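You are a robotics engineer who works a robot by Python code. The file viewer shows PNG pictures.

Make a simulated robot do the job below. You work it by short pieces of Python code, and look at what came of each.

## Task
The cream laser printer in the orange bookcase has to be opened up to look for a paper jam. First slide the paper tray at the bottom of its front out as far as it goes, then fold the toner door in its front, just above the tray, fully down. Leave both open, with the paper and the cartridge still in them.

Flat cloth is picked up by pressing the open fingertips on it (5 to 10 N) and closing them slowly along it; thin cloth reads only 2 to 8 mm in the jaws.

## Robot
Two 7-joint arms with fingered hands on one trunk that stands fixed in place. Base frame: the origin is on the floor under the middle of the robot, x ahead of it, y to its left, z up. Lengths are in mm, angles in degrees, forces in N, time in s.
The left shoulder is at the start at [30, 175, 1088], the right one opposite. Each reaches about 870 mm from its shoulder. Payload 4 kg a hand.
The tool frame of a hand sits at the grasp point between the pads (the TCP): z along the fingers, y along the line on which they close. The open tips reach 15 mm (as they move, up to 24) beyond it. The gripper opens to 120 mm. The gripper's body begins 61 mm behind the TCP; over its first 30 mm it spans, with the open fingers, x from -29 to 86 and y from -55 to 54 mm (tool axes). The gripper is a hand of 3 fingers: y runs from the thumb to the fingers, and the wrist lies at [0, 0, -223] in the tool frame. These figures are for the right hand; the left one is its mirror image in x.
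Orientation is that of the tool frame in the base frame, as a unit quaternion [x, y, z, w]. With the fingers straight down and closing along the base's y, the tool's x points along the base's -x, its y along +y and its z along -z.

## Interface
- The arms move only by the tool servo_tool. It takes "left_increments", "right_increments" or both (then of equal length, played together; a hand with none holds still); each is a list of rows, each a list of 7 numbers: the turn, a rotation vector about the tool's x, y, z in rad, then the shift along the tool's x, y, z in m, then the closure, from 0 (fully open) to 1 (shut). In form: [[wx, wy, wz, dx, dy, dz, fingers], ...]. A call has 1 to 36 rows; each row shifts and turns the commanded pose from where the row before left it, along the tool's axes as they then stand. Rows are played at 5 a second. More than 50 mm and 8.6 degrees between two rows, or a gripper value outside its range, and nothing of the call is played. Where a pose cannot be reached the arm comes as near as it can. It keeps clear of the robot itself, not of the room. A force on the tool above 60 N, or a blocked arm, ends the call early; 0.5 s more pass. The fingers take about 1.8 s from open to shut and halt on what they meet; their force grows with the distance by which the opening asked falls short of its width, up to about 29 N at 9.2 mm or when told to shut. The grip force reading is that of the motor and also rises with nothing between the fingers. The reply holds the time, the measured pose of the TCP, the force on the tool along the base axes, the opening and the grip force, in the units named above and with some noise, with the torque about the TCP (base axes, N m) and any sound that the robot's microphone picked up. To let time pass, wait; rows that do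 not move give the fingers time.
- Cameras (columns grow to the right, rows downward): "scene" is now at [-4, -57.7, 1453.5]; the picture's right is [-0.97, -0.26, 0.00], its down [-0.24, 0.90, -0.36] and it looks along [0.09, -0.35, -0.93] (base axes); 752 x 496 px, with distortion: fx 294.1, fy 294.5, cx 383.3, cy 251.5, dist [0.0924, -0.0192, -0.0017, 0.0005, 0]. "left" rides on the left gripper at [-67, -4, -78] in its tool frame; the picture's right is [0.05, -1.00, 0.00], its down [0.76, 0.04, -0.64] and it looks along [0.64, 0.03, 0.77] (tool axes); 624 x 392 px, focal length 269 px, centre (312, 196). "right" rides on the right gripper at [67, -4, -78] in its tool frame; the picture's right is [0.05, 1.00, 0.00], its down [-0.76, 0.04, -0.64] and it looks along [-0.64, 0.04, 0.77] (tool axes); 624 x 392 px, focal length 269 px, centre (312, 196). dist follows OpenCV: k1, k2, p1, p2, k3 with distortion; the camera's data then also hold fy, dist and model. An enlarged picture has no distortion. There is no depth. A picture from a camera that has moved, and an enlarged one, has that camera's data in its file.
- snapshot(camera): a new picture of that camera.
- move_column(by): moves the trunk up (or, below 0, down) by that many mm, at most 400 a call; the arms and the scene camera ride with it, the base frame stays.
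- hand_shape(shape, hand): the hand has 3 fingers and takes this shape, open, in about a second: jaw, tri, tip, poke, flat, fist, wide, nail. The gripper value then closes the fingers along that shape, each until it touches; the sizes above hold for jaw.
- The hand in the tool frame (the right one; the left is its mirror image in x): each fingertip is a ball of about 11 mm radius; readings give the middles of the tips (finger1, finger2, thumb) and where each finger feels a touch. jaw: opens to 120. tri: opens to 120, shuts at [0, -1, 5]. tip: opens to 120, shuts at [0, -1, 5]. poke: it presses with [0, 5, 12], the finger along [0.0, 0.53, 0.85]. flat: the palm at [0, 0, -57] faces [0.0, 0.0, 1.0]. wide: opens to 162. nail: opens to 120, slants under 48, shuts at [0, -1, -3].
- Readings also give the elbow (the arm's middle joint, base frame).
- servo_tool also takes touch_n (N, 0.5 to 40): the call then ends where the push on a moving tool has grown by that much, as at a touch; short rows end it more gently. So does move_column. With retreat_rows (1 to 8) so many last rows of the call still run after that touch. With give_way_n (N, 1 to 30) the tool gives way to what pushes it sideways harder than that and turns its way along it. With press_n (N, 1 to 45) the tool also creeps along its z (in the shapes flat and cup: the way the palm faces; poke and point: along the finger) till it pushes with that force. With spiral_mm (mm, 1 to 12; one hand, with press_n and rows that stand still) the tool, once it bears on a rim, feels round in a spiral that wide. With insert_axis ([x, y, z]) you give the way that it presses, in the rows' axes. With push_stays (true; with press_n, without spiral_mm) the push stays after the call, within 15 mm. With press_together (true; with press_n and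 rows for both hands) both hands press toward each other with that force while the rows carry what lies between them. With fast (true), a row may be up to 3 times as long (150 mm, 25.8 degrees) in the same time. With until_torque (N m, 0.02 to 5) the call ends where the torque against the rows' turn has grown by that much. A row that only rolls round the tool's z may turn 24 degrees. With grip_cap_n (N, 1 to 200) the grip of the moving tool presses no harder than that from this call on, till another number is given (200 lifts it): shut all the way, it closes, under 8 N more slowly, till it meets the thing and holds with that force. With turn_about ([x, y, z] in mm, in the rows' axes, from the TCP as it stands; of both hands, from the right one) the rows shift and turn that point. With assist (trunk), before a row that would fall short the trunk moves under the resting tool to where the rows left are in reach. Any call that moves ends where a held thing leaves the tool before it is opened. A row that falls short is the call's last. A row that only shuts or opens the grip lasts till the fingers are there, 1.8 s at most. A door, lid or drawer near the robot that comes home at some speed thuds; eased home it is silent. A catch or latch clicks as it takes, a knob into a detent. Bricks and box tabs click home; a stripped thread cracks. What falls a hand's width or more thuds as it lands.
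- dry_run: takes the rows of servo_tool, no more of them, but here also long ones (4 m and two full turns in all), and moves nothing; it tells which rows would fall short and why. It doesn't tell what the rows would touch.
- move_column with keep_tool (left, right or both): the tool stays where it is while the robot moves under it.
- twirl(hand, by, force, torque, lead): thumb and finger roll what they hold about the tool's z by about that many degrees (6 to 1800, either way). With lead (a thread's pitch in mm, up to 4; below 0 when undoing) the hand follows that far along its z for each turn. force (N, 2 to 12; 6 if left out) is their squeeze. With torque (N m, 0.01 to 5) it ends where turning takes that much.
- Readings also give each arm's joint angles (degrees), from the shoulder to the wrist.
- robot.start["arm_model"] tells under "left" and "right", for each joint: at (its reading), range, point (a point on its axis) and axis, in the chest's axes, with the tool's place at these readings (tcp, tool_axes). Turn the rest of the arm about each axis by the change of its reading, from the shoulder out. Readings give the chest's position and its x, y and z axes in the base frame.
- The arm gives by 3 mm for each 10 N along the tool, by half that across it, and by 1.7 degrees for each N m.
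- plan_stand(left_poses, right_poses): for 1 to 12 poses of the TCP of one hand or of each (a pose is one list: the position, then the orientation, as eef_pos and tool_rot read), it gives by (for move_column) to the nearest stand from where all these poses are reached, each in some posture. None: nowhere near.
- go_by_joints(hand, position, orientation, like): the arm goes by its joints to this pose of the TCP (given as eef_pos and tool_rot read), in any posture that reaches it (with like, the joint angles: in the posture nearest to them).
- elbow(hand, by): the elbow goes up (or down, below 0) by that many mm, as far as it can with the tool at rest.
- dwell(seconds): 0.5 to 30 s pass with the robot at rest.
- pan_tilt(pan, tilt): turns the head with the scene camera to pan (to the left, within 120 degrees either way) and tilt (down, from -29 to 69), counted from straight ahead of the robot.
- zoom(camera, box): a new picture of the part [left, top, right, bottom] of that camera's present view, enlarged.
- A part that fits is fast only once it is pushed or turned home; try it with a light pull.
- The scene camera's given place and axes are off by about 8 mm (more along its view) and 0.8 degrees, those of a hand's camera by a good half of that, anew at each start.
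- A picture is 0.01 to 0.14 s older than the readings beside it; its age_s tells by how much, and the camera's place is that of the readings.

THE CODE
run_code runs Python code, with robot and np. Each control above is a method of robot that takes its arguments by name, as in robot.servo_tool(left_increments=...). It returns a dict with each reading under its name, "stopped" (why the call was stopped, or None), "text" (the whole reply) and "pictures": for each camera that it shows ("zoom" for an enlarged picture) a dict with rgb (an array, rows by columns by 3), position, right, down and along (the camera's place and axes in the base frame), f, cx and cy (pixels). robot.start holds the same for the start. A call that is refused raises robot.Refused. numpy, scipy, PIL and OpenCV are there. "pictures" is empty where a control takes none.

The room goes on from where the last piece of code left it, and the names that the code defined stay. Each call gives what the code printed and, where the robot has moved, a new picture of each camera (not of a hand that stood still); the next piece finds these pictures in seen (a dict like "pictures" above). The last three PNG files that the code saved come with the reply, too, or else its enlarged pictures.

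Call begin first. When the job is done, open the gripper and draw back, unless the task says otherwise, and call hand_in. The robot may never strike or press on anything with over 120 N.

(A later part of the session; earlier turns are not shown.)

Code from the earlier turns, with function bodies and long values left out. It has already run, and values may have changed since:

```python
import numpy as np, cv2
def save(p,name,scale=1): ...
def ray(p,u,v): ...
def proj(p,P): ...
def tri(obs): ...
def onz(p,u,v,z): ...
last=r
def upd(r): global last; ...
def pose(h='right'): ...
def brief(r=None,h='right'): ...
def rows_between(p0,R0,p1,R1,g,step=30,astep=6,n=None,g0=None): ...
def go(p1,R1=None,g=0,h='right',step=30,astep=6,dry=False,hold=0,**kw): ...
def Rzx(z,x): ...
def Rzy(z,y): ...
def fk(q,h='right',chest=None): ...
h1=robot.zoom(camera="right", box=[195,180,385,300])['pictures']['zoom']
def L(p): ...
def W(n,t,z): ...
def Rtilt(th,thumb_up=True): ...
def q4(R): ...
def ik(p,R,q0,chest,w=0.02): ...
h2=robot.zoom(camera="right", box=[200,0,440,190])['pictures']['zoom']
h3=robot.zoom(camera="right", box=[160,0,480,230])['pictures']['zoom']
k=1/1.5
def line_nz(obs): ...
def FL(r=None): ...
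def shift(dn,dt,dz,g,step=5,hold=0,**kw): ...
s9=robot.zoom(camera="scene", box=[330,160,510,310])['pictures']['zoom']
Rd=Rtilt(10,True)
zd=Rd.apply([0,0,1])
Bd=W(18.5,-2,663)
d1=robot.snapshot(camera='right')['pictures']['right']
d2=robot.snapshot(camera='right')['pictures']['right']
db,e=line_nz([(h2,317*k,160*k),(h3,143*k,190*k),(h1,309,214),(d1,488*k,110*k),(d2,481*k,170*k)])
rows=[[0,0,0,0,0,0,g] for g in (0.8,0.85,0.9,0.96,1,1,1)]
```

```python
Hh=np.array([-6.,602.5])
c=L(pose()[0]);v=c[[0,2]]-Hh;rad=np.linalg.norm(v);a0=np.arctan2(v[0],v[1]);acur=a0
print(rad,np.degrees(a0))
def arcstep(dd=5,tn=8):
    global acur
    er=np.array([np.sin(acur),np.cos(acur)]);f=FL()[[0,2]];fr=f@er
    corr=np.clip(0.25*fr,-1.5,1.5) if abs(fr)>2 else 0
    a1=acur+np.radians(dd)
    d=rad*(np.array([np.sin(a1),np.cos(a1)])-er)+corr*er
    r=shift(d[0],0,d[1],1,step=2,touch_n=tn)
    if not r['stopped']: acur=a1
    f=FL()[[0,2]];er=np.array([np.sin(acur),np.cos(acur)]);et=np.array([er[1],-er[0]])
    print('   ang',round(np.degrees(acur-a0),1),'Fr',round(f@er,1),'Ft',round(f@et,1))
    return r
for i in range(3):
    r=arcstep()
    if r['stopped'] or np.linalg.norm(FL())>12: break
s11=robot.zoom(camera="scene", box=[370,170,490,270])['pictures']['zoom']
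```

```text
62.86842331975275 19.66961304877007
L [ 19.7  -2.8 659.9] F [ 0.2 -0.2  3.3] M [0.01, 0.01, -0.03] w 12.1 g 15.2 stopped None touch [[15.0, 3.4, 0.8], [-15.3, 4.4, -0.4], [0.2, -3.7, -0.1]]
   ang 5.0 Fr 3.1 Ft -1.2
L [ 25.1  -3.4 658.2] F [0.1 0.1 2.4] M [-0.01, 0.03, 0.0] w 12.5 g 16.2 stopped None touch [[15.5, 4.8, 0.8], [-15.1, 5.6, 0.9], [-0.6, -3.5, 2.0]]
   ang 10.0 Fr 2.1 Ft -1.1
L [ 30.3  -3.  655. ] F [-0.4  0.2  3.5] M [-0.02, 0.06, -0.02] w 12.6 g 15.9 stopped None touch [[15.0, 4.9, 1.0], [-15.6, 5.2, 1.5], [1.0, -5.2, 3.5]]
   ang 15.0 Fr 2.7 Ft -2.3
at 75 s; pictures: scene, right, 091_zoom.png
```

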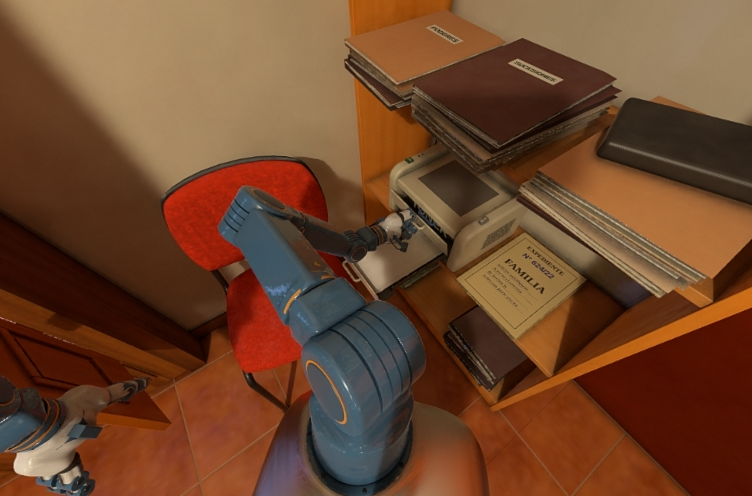

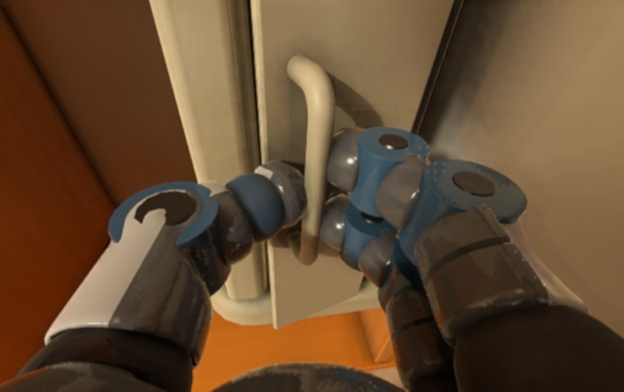

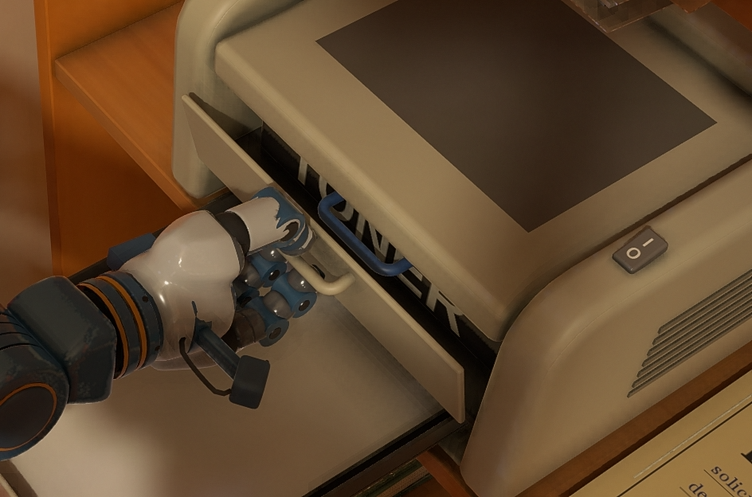

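```python
for i in range(4):
    r=arcstep(tn=6)
    if r['stopped'] or np.linalg.norm(FL())>9: break
s12=robot.zoom(camera="scene", box=[350,170,490,290])['pictures']['zoom']
print(last['right_fingertips'])
```

```text
L [ 35.2  -3.1 652.5] F [0.4 0.  3.1] M [-0.08, 0.1, 0.0] w 12.6 g 15.9 stopped None touch [[14.5, 5.0, 2.0], [-15.2, 5.1, 2.1], [-0.1, -7.1, 4.3]]
   ang 20.0 Fr 2.7 Ft -1.7
L [ 38.6  -3.5 649.5] F [-0.1  0.8  3.4] M [-0.11, 0.07, -0.02] w 11.5 g 16.0 stopped None touch [[14.8, 3.9, 2.2], [-15.2, 4.2, 2.3], [-0.2, -8.5, 5.5]]
   ang 25.0 Fr 2.4 Ft -2.4
L [ 44.2  -2.6 646.6] F [0.1 0.1 3.2] M [-0.1, 0.11, 0.02] w 11.3 g 16.4 stopped None touch [[15.5, 4.6, 2.8], [-15.1, 4.3, 3.5], [-0.8, -9.9, 4.6]]
   ang 30.0 Fr 2.2 Ft -2.3
L [ 48.3  -2.4 642.7] F [1.8 0.1 4.7] M [-0.11, 0.11, 0.0] w 11.3 g 15.8 stopped None touch [[15.0, 2.7, 4.8], [-15.0, 3.7, 4.1], [0.0, -10.5, 6.1]]
   ang 35.0 Fr 4.2 Ft -2.8
[[14.9, 11.5, 1.8], [-14.9, 11.8, 3.4], [-0.5, -12.3, 1.5]]
at 79 s; pictures: scene, right, 097_zoom.png
```

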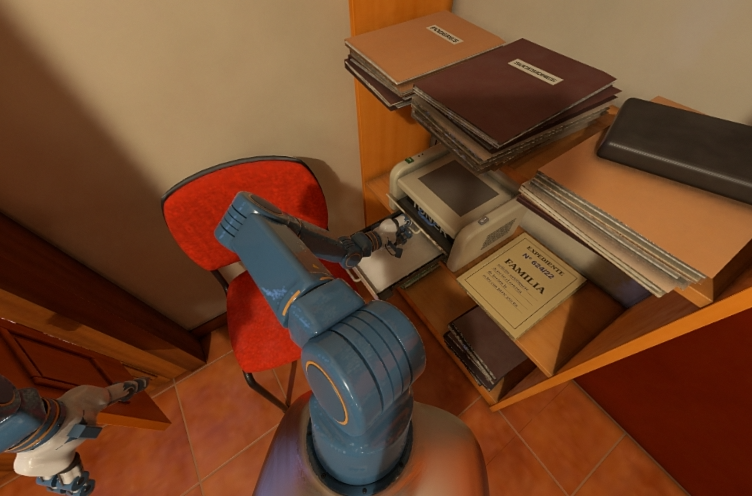

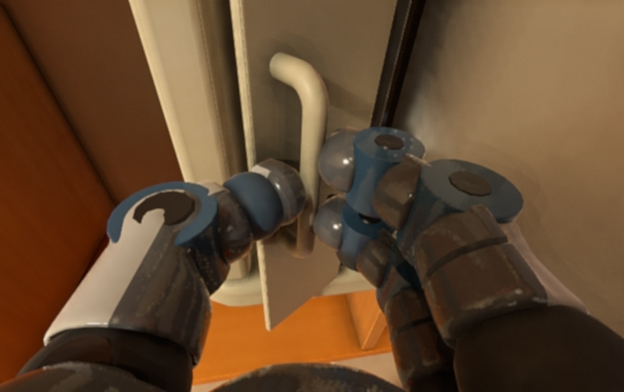

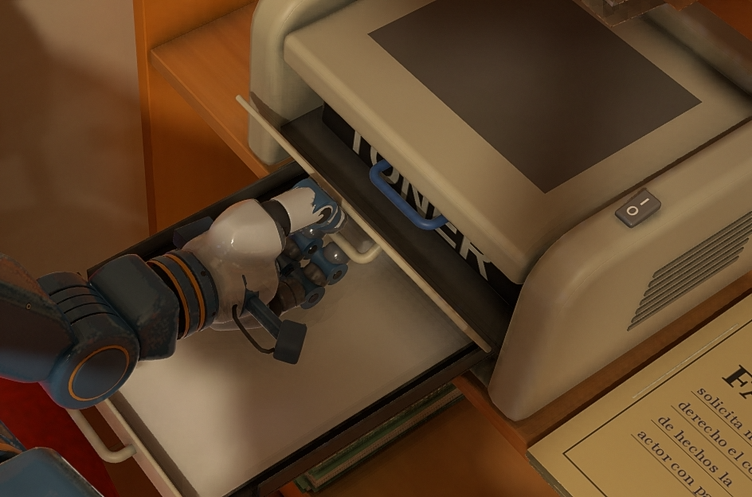

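```python
rows=[[0,0,0,0,0,0,g] for g in (0.92,0.88,0.85,0.84,0.84)]
brief(upd(robot.servo_tool(right_increments=rows)))
print(L(pose()[0]),FL(),last['right_fingertips'])
e1=robot.snapshot(camera='right')['pictures']['right']
r=shift(12,0,0,0.84,step=2,touch_n=4)
e2=robot.snapshot(camera='right')['pictures']['right']
save(np.hstack([e1['rgb'],e2['rgb']]),'e.png')
s13=robot.zoom(camera="scene", box=[350,170,490,290])['pictures']['zoom'];save(s13,'s13.png')
```

```text
t 81.2 stopped None | pos [20.0, -680.4, 642.3] rot [0.288, 0.709, -0.595, -0.245] F [0.2, 0.9, -0.7] M [0.0, 0.03, -0.05] w 18.6 g 0.1 
  q [35.5, 82.3, -51.3, 95.1, -84.5, 44.1, 4.9] elbow [284.6, -385.9, 933.2] chest [-0.0, 0.7, 985.8]
  > right_touch: [-, -, [0.1, -20.5, 9.2]]
  > right joints allow a turn about the tool's z of: [240.0, -170.0]
[ 48.8  -2.2 642.3] [ 0.8 -0.5 -0.7] [[14.7, 15.0, 2.6], [-14.3, 15.2, 3.2], [-0.2, -17.2, 0.7]]
L [ 58.7  -1.8 641. ] F [ 1.1  0.4 -0.3] M [0.0, 0.0, 0.01] w 18.3 g 0.1 stopped None touch None
at 83 s; pictures: scene, right, e.png, s13.png
```

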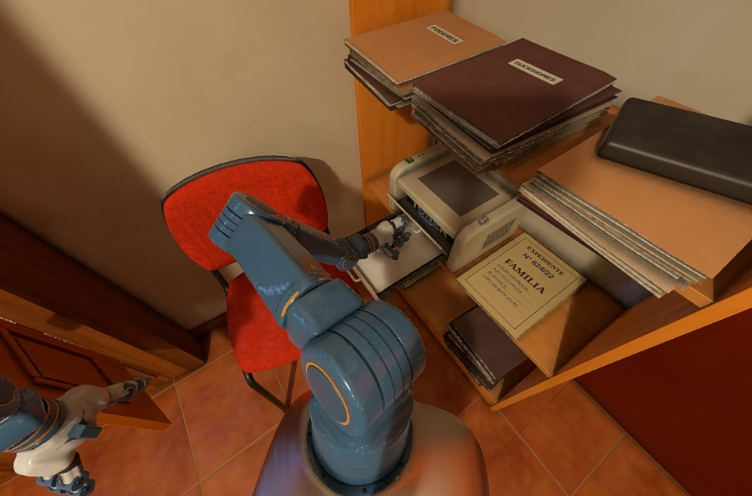

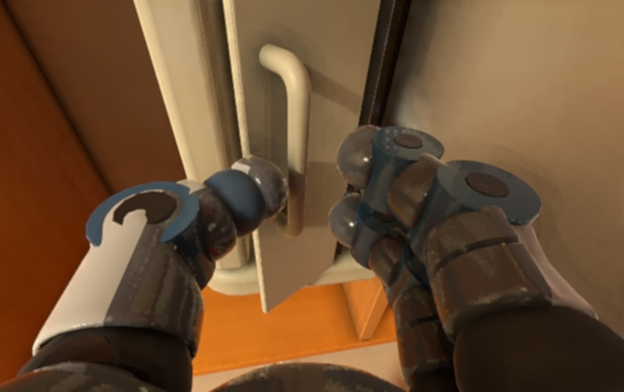

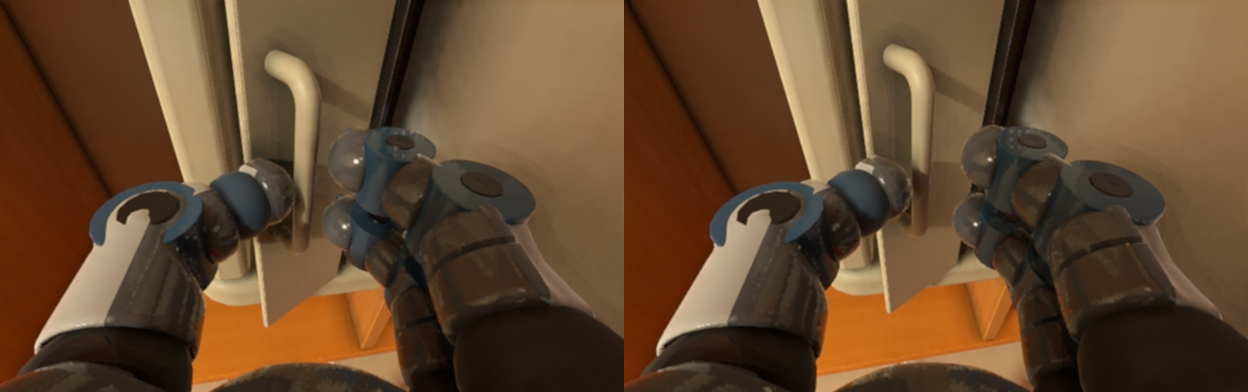

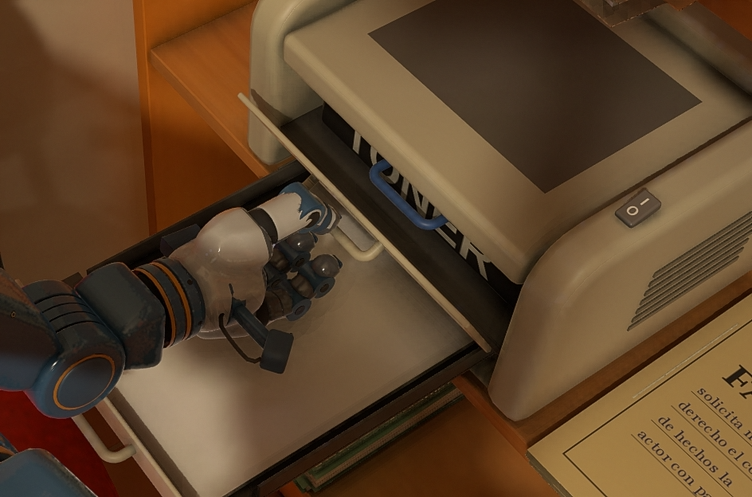

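```python
r=shift(30,0,5,0.84,step=5,touch_n=4)
e3=robot.snapshot(camera='right')['pictures']['right']
go(W(150,-2,720),Rtilt(30,True),g=0.84,step=15)
e4=robot.snapshot(camera='right')['pictures']['right']
r=upd(robot.hand_shape(shape='poke',hand='right'));brief(r);print(r['right_fingertips'])
s14=robot.zoom(camera="scene", box=[300,160,480,300])['pictures']['zoom'];save(s14,'s14.png')
save(e3,'e3.png',1.5);save(e4,'e4.png',1.5)
```

```text
L [ 89.2  -4.2 644.5] F [-0.2 -0.2 -0.2] M [0.0, 0.0, 0.0] w 19.0 g 0.1 stopped None touch None
t 86.4 stopped None | pos [91.4, -609.7, 720.5] rot [0.33, 0.8, -0.463, -0.19] F [0.9, -1.3, 0.3] M [-0.02, 0.03, -0.03] w 19.0 g 0.0 
  q [18.7, 55.2, -51.2, 118.7, -87.0, 33.7, -2.8] elbow [292.2, -344.7, 1108.4] chest [-0.2, 0.9, 985.8]
  > right joints allow a turn about the tool's z of: [310.0, -170.0]
t 88.0 stopped None | pos [91.5, -610.0, 720.1] rot [0.33, 0.8, -0.463, -0.192] F [-0.3, -0.2, -0.6] M [0.0, -0.01, 0.0] w 0.2 g 0.0 
  q [18.8, 55.3, -51.1, 118.6, -86.9, 33.8, -2.8] elbow [293.9, -345.4, 1106.4] chest [-0.0, 0.7, 985.8]
[[14.9, 25.2, -16.2], [-15.0, 25.9, -15.5], [0.5, 0.4, 1.0]]
at 88 s; pictures: scene, right, s14.png, e3.png, e4.png
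```

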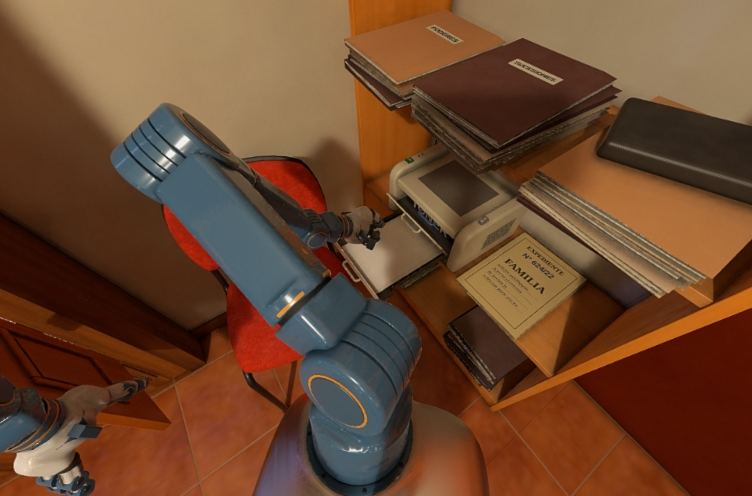

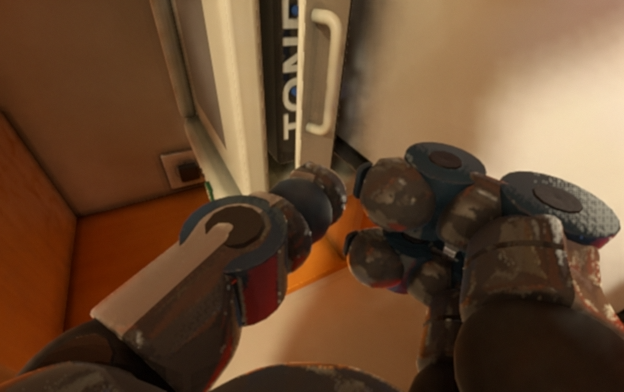

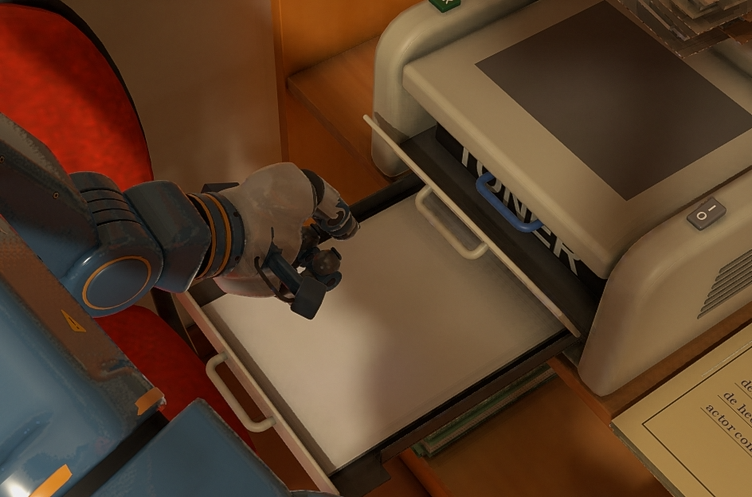

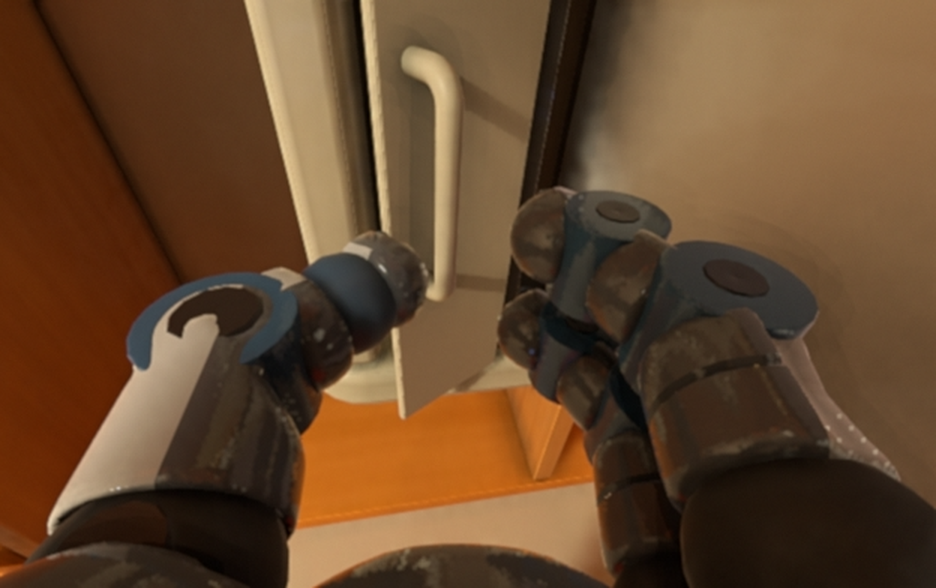

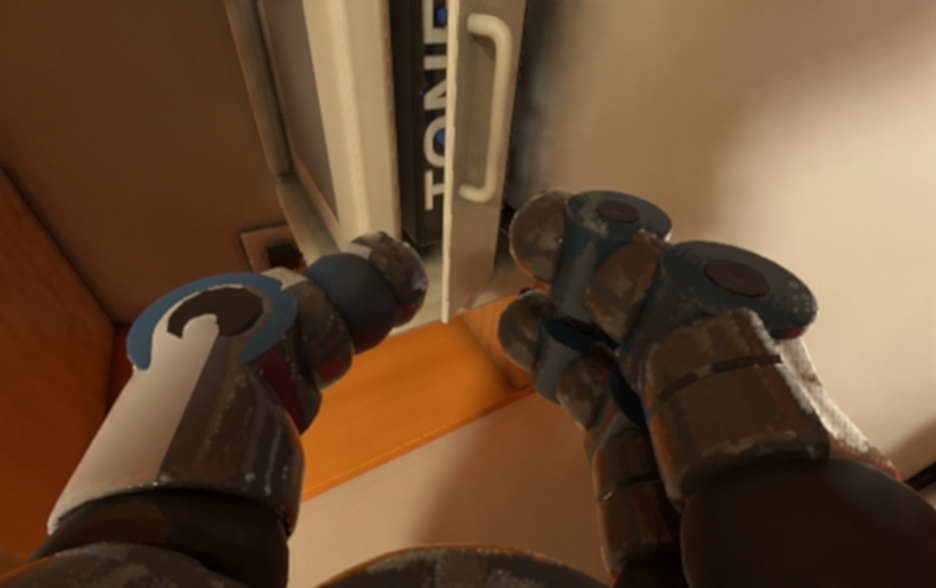

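```python
print('door top outer',line_nz([(e3,385*k,150*k),(e4,455*k,150*k),(e2,243,100)]))
print('door top inner',line_nz([(e3,374*k,150*k),(e4,445*k,150*k),(e2,234,100)]))
print('bar',line_nz([(e3,447*k,170*k),(e4,499*k,110*k),(e2,299,130)]))
X,e=tri([(e3,403*k,417*k),(e4,445*k,322*k),(e2,265,313)]);print(L(X),e)
Rp=Rtilt(55,True)
q=np.array(last['right_joint angles'])
for n,z in ((80,730),(20,700),(17,665),(58,617)):
    q,e=ik(W(n,-2,z),Rp,q,last['chest position']);pts=fk(q)[2]
    print(n,z,q,round(e,1),'elbow',L(pts[3]),'wrist',L(pts[5]))
go(W(70,-2,725),Rp,g=0,dry=True)
```

```text
door top outer (array([ 37. , 663.9]), array([-0.2,  0. ,  0.2]))
door top inner (array([ 32.8, 667.4]), array([-0.2,  0. ,  0.2]))
bar (array([ 45.5, 645. ]), array([ 0.3,  0. , -0.3]))
[ 34.1 128.9 665.9] [0.8, 0.2, 0.7]
80 730 [ 43.2  33.4 -40.9 113.3 -77.4  15.4 -40.9] 0.0 elbow [ 340.3  -87.  1178.6] wrist [207.8  -2.1 912.2]
20 700 [ 55.2  39.5 -36.7 103.8 -74.8  11.  -47. ] 0.0 elbow [ 302.7  -75.4 1139.8] wrist [147.8  -2.1 882.3]
17 665 [ 52.5  47.9 -42.8 101.  -75.8   5.1 -40.2] 0.0 elbow [ 315.7  -51.9 1100.2] wrist [144.8  -2.  847.3]
58 617 [  57.    50.2  -30.   102.4 -104.4   15.4  -10.6] 0.0 elbow [ 303.7  -49.6 1081.3] wrist [185.8  -2.  799.3]
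every row is in reach
right fingertips at the last pose, as now bent (base frame): [[45.0, -633.0, 725.0], [67.0, -654.0, 723.0], [36.0, -665.0, 724.0]]
at 88 s; pictures: scene
```

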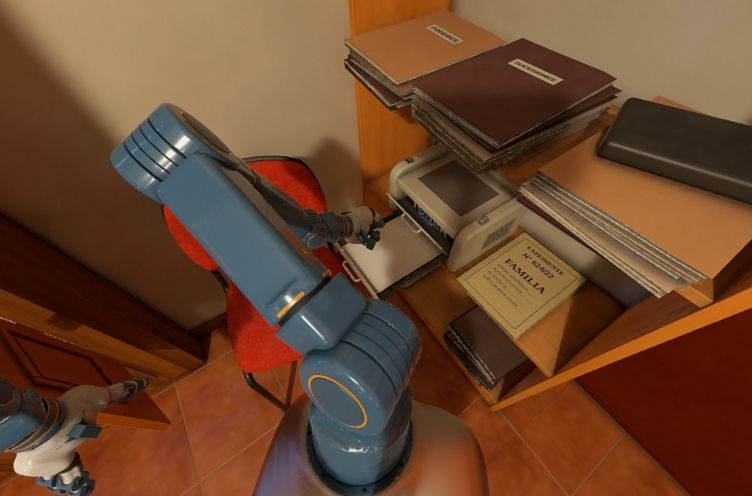

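```python
Rp=Rtilt(48,True)
go(W(80,-2,725),Rp,g=0,step=15,astep=3)
go(W(22,-2,700),Rp,g=0,step=6,touch_n=4)
print(L(pose()[0]),last['right_fingertips'],L(last['right_elbow']))
f1=robot.snapshot(camera='right')['pictures']['right']
s15=robot.zoom(camera="scene", box=[350,160,490,280])['pictures']['zoom'];save(s15,'s15.png')
```

```text
t 89.8 stopped None | pos [41.6, -656.9, 725.1] rot [0.351, 0.864, -0.333, -0.137] F [-0.2, 0.5, -0.6] M [0.03, -0.01, 0.01] w 0.2 g 0.1 
  q [31.3, 43.6, -54.7, 115.0, -91.0, 12.0, -18.1] elbow [225.2, -394.8, 1146.2] chest [-0.0, 0.7, 985.8]
  > right joints allow a turn about the tool's z of: [190.0, -230.0]
t 92.7 stopped None | pos [3.2, -700.0, 698.0] rot [0.352, 0.866, -0.33, -0.134] F [0.6, 0.0, -0.4] M [0.04, -0.02, -0.01] w 0.2 g 0.1 
  q [42.6, 48.4, -52.0, 106.1, -99.3, 7.3, -12.3] elbow [204.3, -431.2, 1108.7] chest [-0.2, 0.6, 985.8]
  > right joints allow a turn about the tool's z of: [200.0, -230.0]
[ 23.1  -0.5 698. ] [[16.3, 27.9, -16.9], [-14.6, 27.9, -17.8], [0.1, -0.2, 2.1]] [ 355.8  -45.2 1108.7]
at 93 s; pictures: scene, right, s15.png
```

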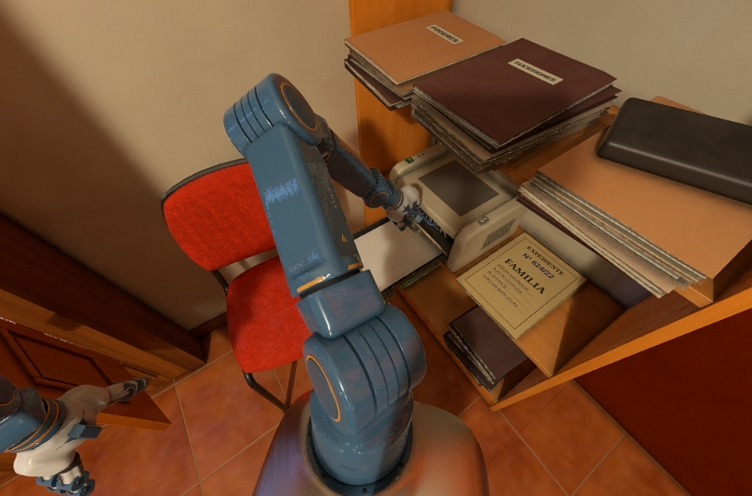

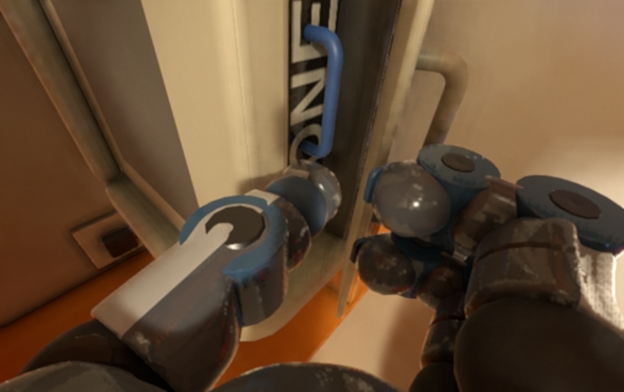

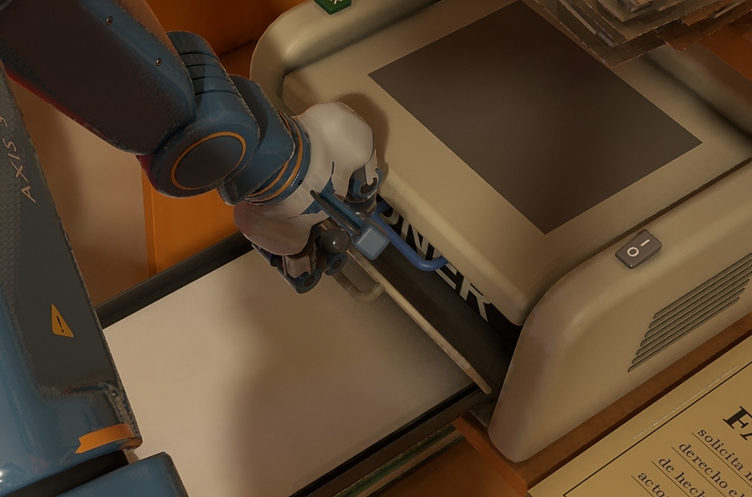

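```python
print('door top inner',line_nz([(e3,374*k,150*k),(e4,445*k,150*k),(e2,234,100),(f1,394,80)]))
print('door top outer',line_nz([(e3,385*k,150*k),(e4,455*k,150*k),(e2,243,100),(f1,413,80)]))
print('blue',line_nz([(f1,332,95),(s13,403,206)]))
go(W(20,-2,671),Rp,g=0,step=3,touch_n=4)
print(L(pose()[0]),FL())
s16=robot.zoom(camera="scene", box=[350,160,490,280])['pictures']['zoom'];save(s16,'s16.png')
```

```text
door top inner (array([ 29.7, 667.2]), array([ 0.1, -1.2,  0.7,  0.7]))
door top outer (array([ 34.8, 663.7]), array([ 0. , -0.9,  0.6,  0.5]))
blue (array([-44. , 603.7]), array([-0., -0.]))
t 95.1 stopped None | pos [-1.4, -701.8, 672.2] rot [0.356, 0.863, -0.333, -0.134] F [0.4, -1.0, 0.1] M [0.0, -0.03, -0.02] w 0.2 g 0.0 
  q [48.1, 49.8, -45.1, 104.0, -106.9, 11.5, -4.9] elbow [190.8, -447.1, 1094.1] chest [-0.1, 0.6, 985.8]
  > right joints allow a turn about the tool's z of: [200.0, -230.0]
[ 18.6  -2.5 672.2] [-0.4  1.   0.1]
at 95 s; pictures: scene, right, s16.png
```

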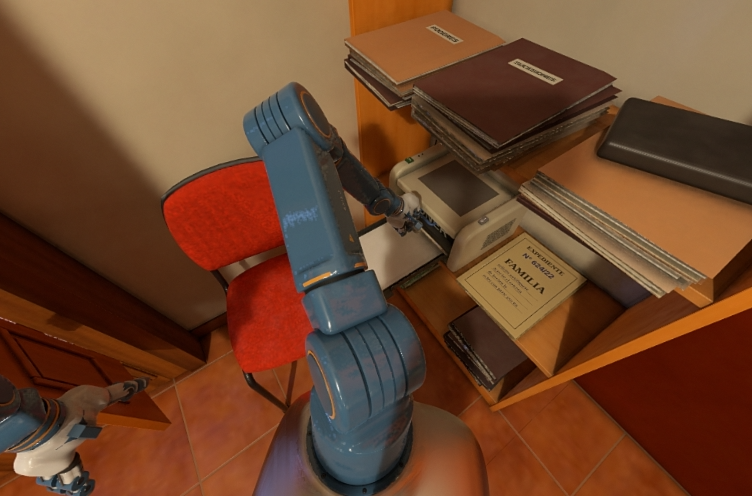

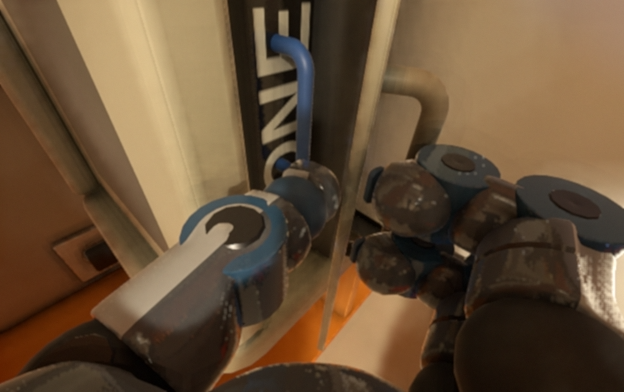

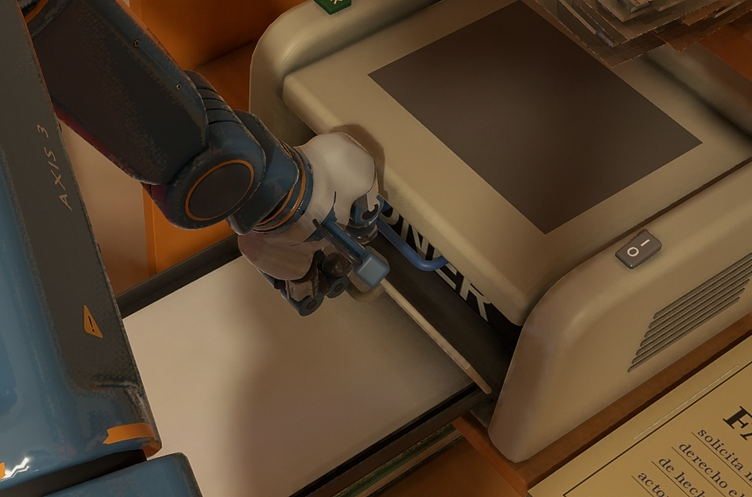

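```python
def thumb_at(phi,r):
    p=np.radians(phi);c=np.array([-4,602.5])+r*np.array([np.sin(p),np.cos(p)])+13.5*np.array([-np.cos(p),np.sin(p)])
    return c+[1.4,1.5]
for phi,rr in ((38,65),(48,64),(58,63),(70,62)):
    c=thumb_at(phi,rr);cur=L(pose()[0])
    r=shift(c[0]-cur[0],0,c[1]-cur[2],0,step=3,touch_n=5)
    if r['stopped']: break
brief()
s17=robot.zoom(camera="scene", box=[350,160,490,280])['pictures']['zoom'];save(s17,'s17.png')
```

```text
L [ 27.3  -3.2 664.8] F [-1.6 -0.   0.4] M [-0.01, 0.0, 0.0] w 0.2 g 0.1 stopped None touch [None, None, [0.2, 10.8, 0.7]]
L [ 36.7  -3.4 656.3] F [ 0.1  0.3 -0.1] M [0.03, -0.02, -0.03] w 0.2 g 0.1 stopped None touch None
L [ 42.9  -2.3 647.9] F [ 0.1  0.3 -0.8] M [-0.01, 0.01, -0.02] w 0.2 g 0.1 stopped None touch [None, None, [-0.1, 10.3, 5.2]]
L [ 51.6  -2.8 638.7] F [ 0.2 -0.1  1.2] M [0.0, 0.02, 0.02] w 0.2 g 0.0 stopped None touch [None, None, [0.4, 8.8, 6.8]]
t 100.3 stopped None | pos [21.6, -678.0, 638.7] rot [0.355, 0.864, -0.332, -0.133] F [0.1, 0.2, 1.2] M [0.0, 0.02, 0.02] w 0.2 g 0.0 
  q [48.3, 52.6, -39.6, 105.1, -109.9, 17.1, 1.3] elbow [200.5, -450.0, 1078.5] chest [-0.1, 0.8, 985.8]
  > right_touch: [-, -, [0.4, 8.8, 6.8]]
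  > right joints allow a turn about the tool's z of: [190.0, -240.0]
at 100 s; pictures: scene, right, s17.png
```

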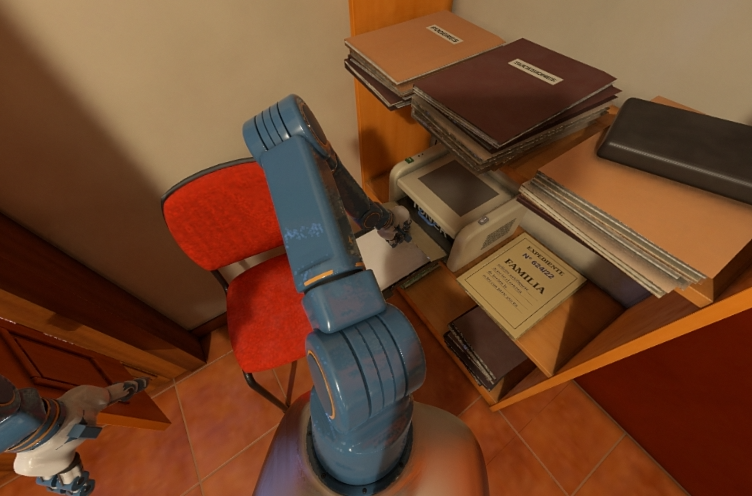

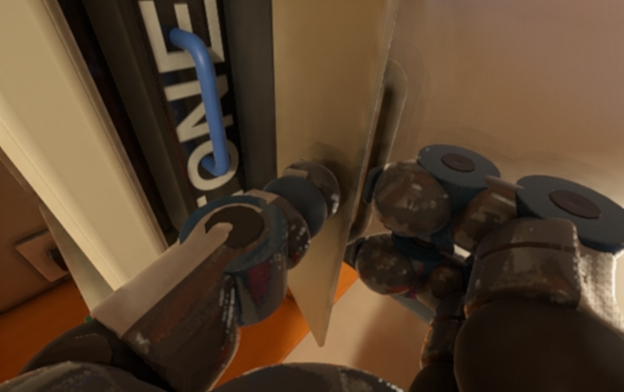

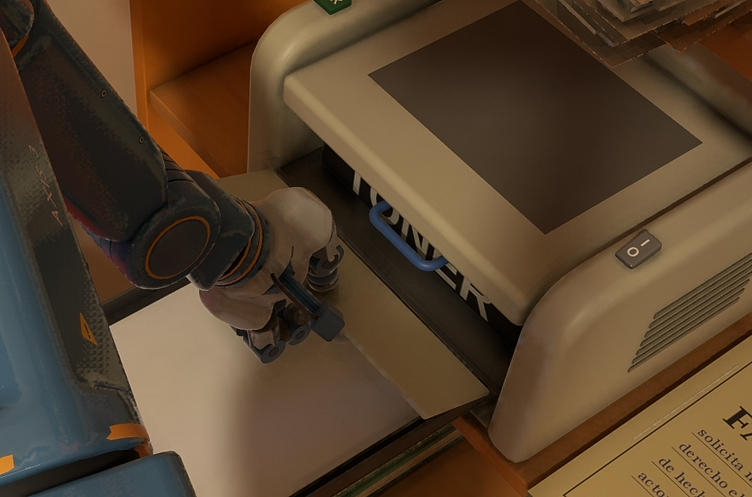

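```python
c=thumb_at(82,61);cur=L(pose()[0])
r=shift(c[0]-cur[0],0,c[1]-cur[2],0,step=2,touch_n=4)
for i in range(4):
    if r['stopped'] or FL()[2]>3.5: break
    r=shift(0.7,0,-5,0,step=1,hold=2,touch_n=4)
brief()
s18=robot.zoom(camera="scene", box=[350,160,490,280])['pictures']['zoom'];save(s18,'s18.png')
```

```text
L [ 51.1  -3.3 638.9] F [-0.6  0.4  2.8] M [0.0, 0.02, -0.01] w 0.2 g 0.2 stopped stopped in row 3 (right hand): the force on the tool changed by as much as was asked; the commanded pose now lies on the row's line, as far along as the tool got touch [None, None, [-0.1, 8.2, 6.9]]
  > stopped in row 3 (right hand): the force on the tool changed by as much as was asked; the commanded pose now lies on the row's line, as far along as the tool got
t 101.5 stopped stopped in row 3 (right hand): the force on the tool changed by as much as was asked; the commanded pose now lies on the row's line, as far along as the tool got | pos [20.8, -678.0, 638.9] rot [0.356, 0.863, -0.332, -0.133] F [-0.1, -0.7, 2.8] M [0.0, 0.02, -0.01] w 0.2 g 0.2 
  q [48.5, 52.7, -39.4, 105.1, -110.2, 17.2, 1.6] elbow [198.6, -447.2, 1075.1] chest [-0.1, 0.9, 985.8]
  > right_touch: [-, -, [-0.1, 8.2, 6.9]]
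  > right joints allow a turn about the tool's z of: [190.0, -240.0]
  > stopped in row 3 (right hand): the force on the tool changed by as much as was asked; the commanded pose now lies on the row's line, as far along as the tool got
at 101 s; pictures: scene, s18.png
```

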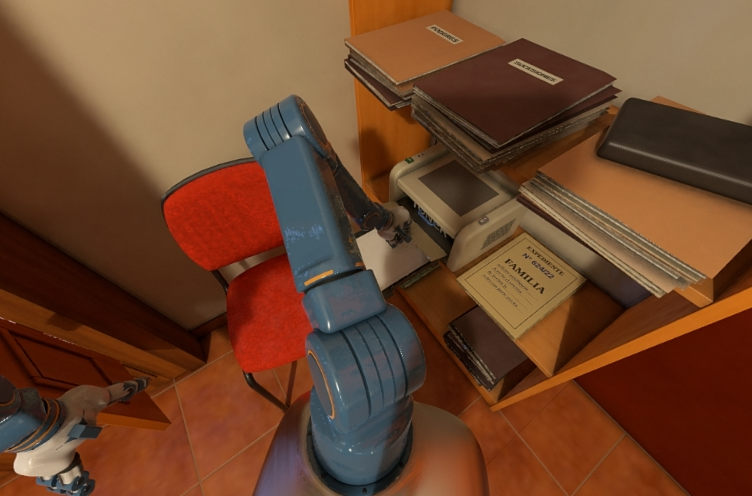

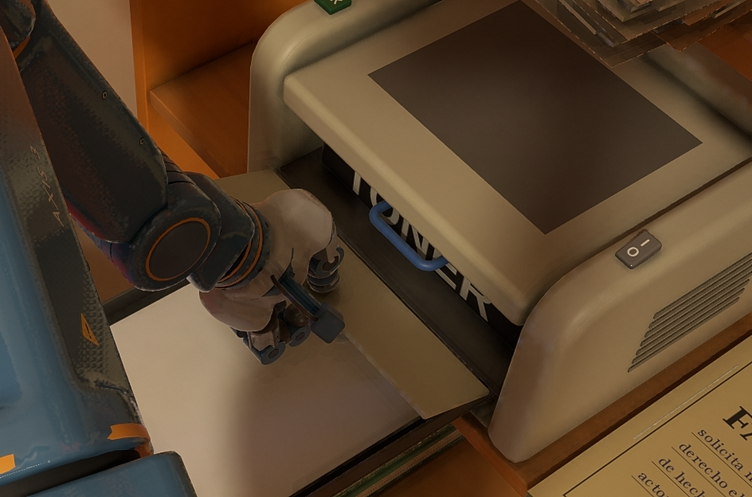

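```python
g0=robot.snapshot(camera='right')['pictures']['right']
r=shift(1.0,0,-3,0,step=1,hold=3,touch_n=7)
g1=robot.snapshot(camera='right')['pictures']['right']
if not r['stopped'] and FL()[2]<7:
    r=shift(1.0,0,-3,0,step=1,hold=3,touch_n=5)
g2=robot.snapshot(camera='right')['pictures']['right']
print(last['right_fingertips'])
s19=robot.zoom(camera="scene", box=[350,160,490,280])['pictures']['zoom'];save(s19,'s19.png')
save(np.hstack([g0['rgb'],g2['rgb']]),'g.png')
```

```text
L [ 51.7  -2.3 637.3] F [-2.2  0.6  7.2] M [-0.01, 0.02, 0.0] w 0.2 g 0.0 stopped None touch [None, None, [0.3, 7.1, 6.0]]
[[16.3, 27.9, -16.9], [-14.6, 27.9, -17.8], [-0.8, -1.8, 2.8]]
at 103 s; pictures: scene, s19.png, g.png
```

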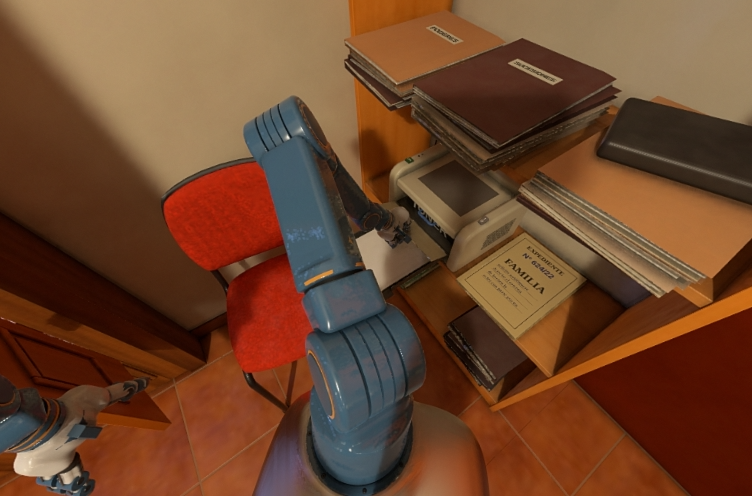

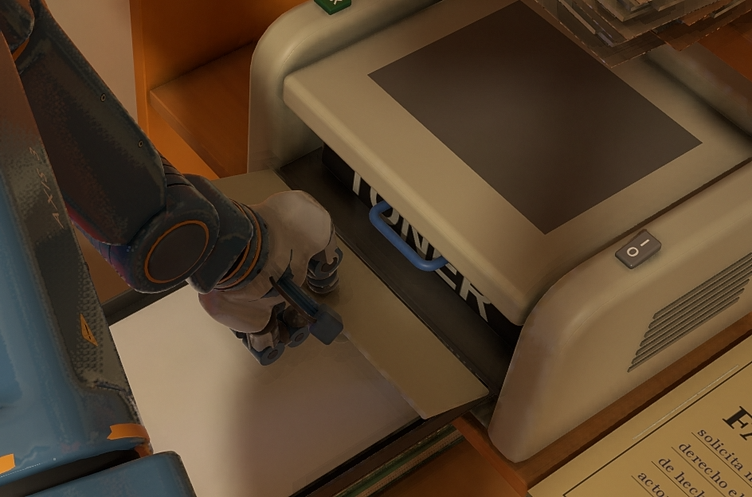

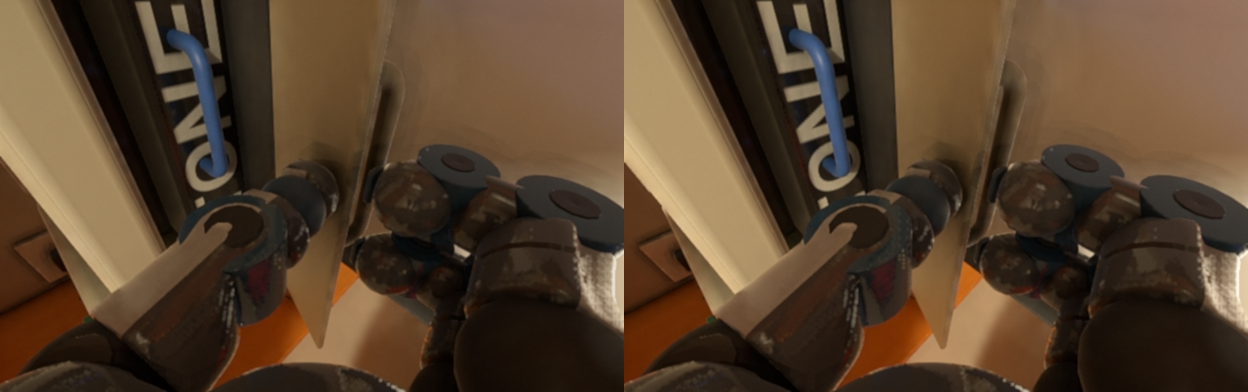

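```python
r=shift(-2,0,12,0,step=3)
r=shift(25,0,50,0,step=10)
go(W(170,-2,700),Rtilt(15,True),g=0,step=12,astep=4)
r=upd(robot.hand_shape(shape='jaw',hand='right'))
v1=robot.snapshot(camera='right')['pictures']['right']
go(W(170,30,660),Rtilt(5,True),g=0.6,step=8,astep=3,touch_n=4)
v2=robot.snapshot(camera='right')['pictures']['right']
v2z=robot.zoom(camera="right", box=[220,0,460,200])['pictures']['zoom']
s20=robot.zoom(camera="scene", box=[350,160,490,280])['pictures']['zoom'];save(s20,'s20.png')
save(v1,'v1.png',1.5);save(v2z,'v2z.png',1.5)
```

```text
L [ 51.1  -2.5 645.3] F [ 0.1 -0.1  0.6] M [-0.03, 0.01, -0.02] w 0.2 g 0.0 stopped None touch None
L [ 75.6  -3.4 696. ] F [-0.1 -0.1 -0.2] M [0.02, 0.02, 0.0] w 0.2 g 0.0 stopped None touch None
t 108.2 stopped None | pos [106.0, -594.7, 700.4] rot [0.3, 0.733, -0.565, -0.231] F [0.9, 0.0, 0.4] M [-0.03, 0.01, -0.03] w 0.2 g 0.1 
  q [22.5, 65.0, -40.4, 111.9, -82.5, 54.6, 1.9] elbow [308.8, -347.7, 1046.0] chest [-0.0, 0.7, 985.8]
  > right joints allow a turn about the tool's z of: [270.0, -170.0]
t 111.6 stopped None | pos [128.4, -616.5, 658.6] rot [0.281, 0.682, -0.625, -0.256] F [-0.1, 0.7, -0.3] M [0.03, 0.02, -0.03] w 47.9 g 0.0 
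  q [27.1, 78.0, -38.7, 94.2, -74.8, 64.3, -3.9] elbow [314.5, -351.0, 967.6] chest [-0.1, 0.8, 985.8]
  > right joints allow a turn about the tool's z of: [230.0, -170.0]
at 112 s; pictures: scene, right, s20.png, v1.png, v2z.png
```

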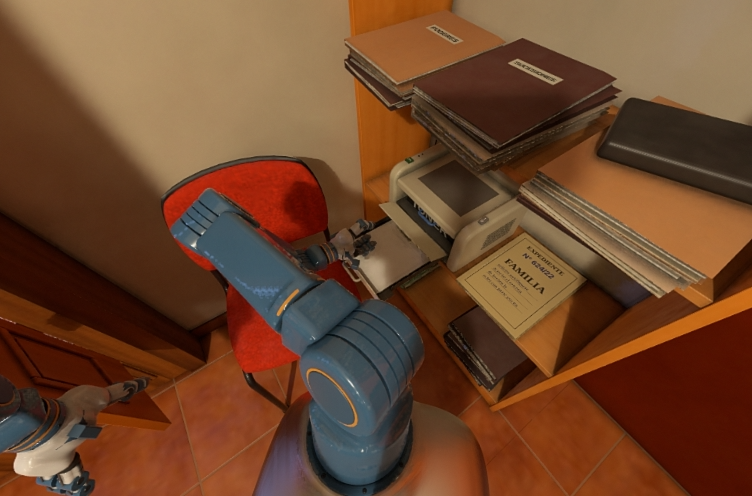

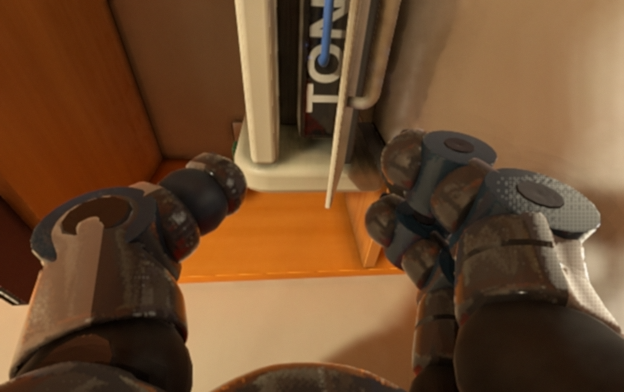

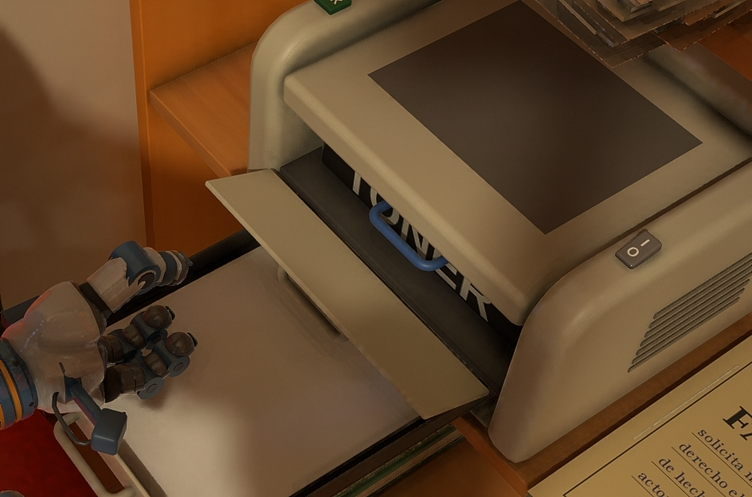

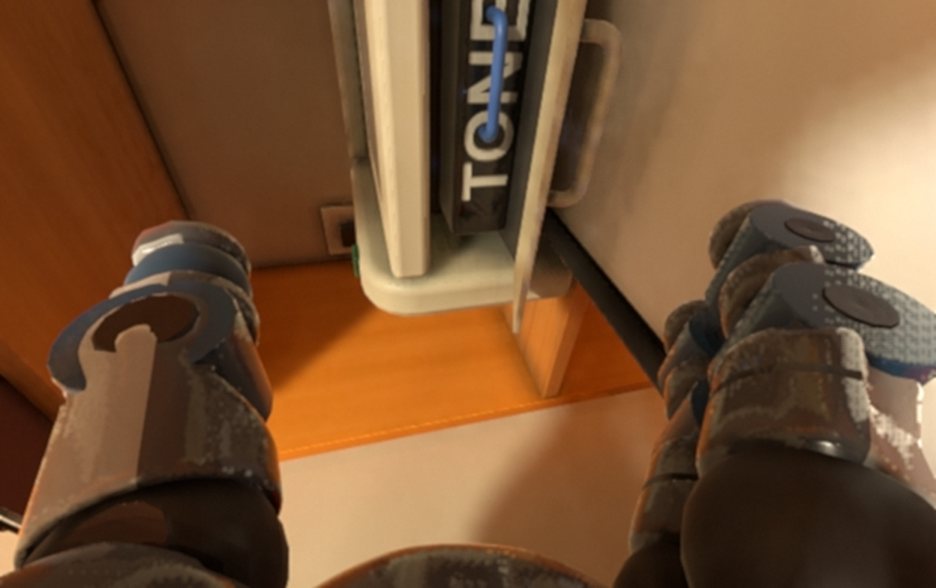

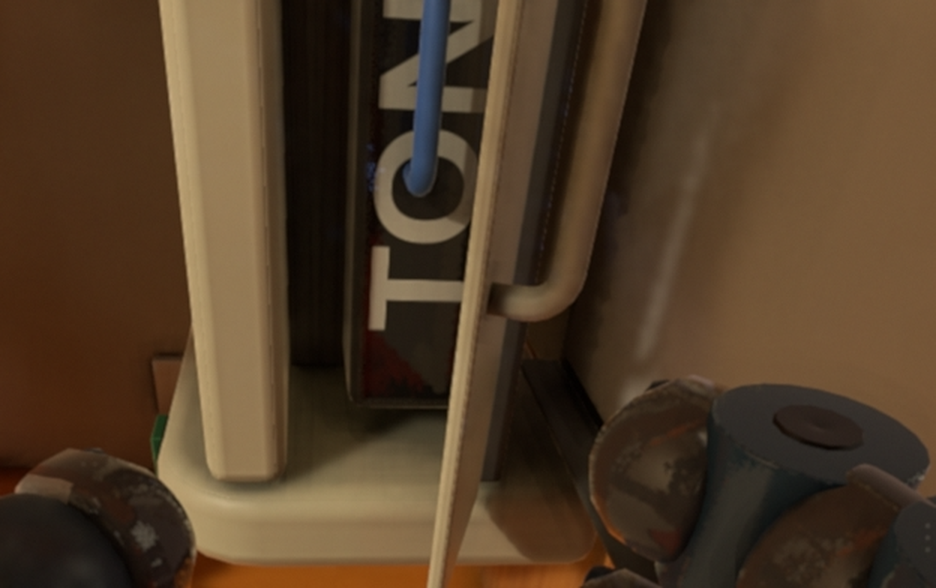

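```python
print('door edge',line_nz([(v1,555*k,100*k),(v2z,490*k,150*k),(g2,364,150)]))
print('door bar',line_nz([(v1,600*k,110*k),(v2z,592*k,170*k)]))
go(W(200,0,760),Rtilt(20,True),g=0.6,step=15,astep=3)
go(W(330,0,850),Rtilt(45,True),g=0.0,step=20,astep=4,hold=3)
upd(robot.dwell(seconds=3))
sF=robot.zoom(camera="scene", box=[330,160,510,310])['pictures']['zoom'];save(sF,'sF.png')
print(L(pose()[0]),L(last['right_elbow']))
print('tray corner then',L(onz(s9,88,259,597)))
```

```text
door edge (array([ 66.8, 630.9]), array([ 2. , -1.5, -0.7]))
door bar (array([ 58.5, 603.8]), array([0., 0.]))
t 113.7 stopped None | pos [128.6, -575.1, 760.4] rot [0.309, 0.759, -0.531, -0.218] F [1.7, -0.1, -0.1] M [0.04, 0.0, 0.0] w 48.5 g 0.0 
  q [15.0, 51.1, -41.9, 120.9, -81.8, 54.2, -4.5] elbow [290.7, -326.4, 1129.6] chest [0.1, 0.7, 985.7]
  > right joints allow a turn about the tool's z of: [290.0, -160.0]
t 116.1 stopped None | pos [219.2, -480.3, 850.3] rot [0.347, 0.857, -0.353, -0.144] F [0.5, 0.5, -0.3] M [-0.01, 0.0, 0.02] w 117.8 g 0.1 
  q [0.9, 19.2, -33.5, 126.1, -61.8, 60.3, -29.1] elbow [169.7, -298.4, 1263.4] chest [-0.0, 0.7, 985.8]
  > right joints allow a turn about the tool's z of: [270.0, -140.0]
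[330.9  -0.2 850.3] [ 426.3 -162.9 1263.4]
tray corner then [252.2 136.5 597. ]
at 119 s; pictures: scene, right, sF.png
```

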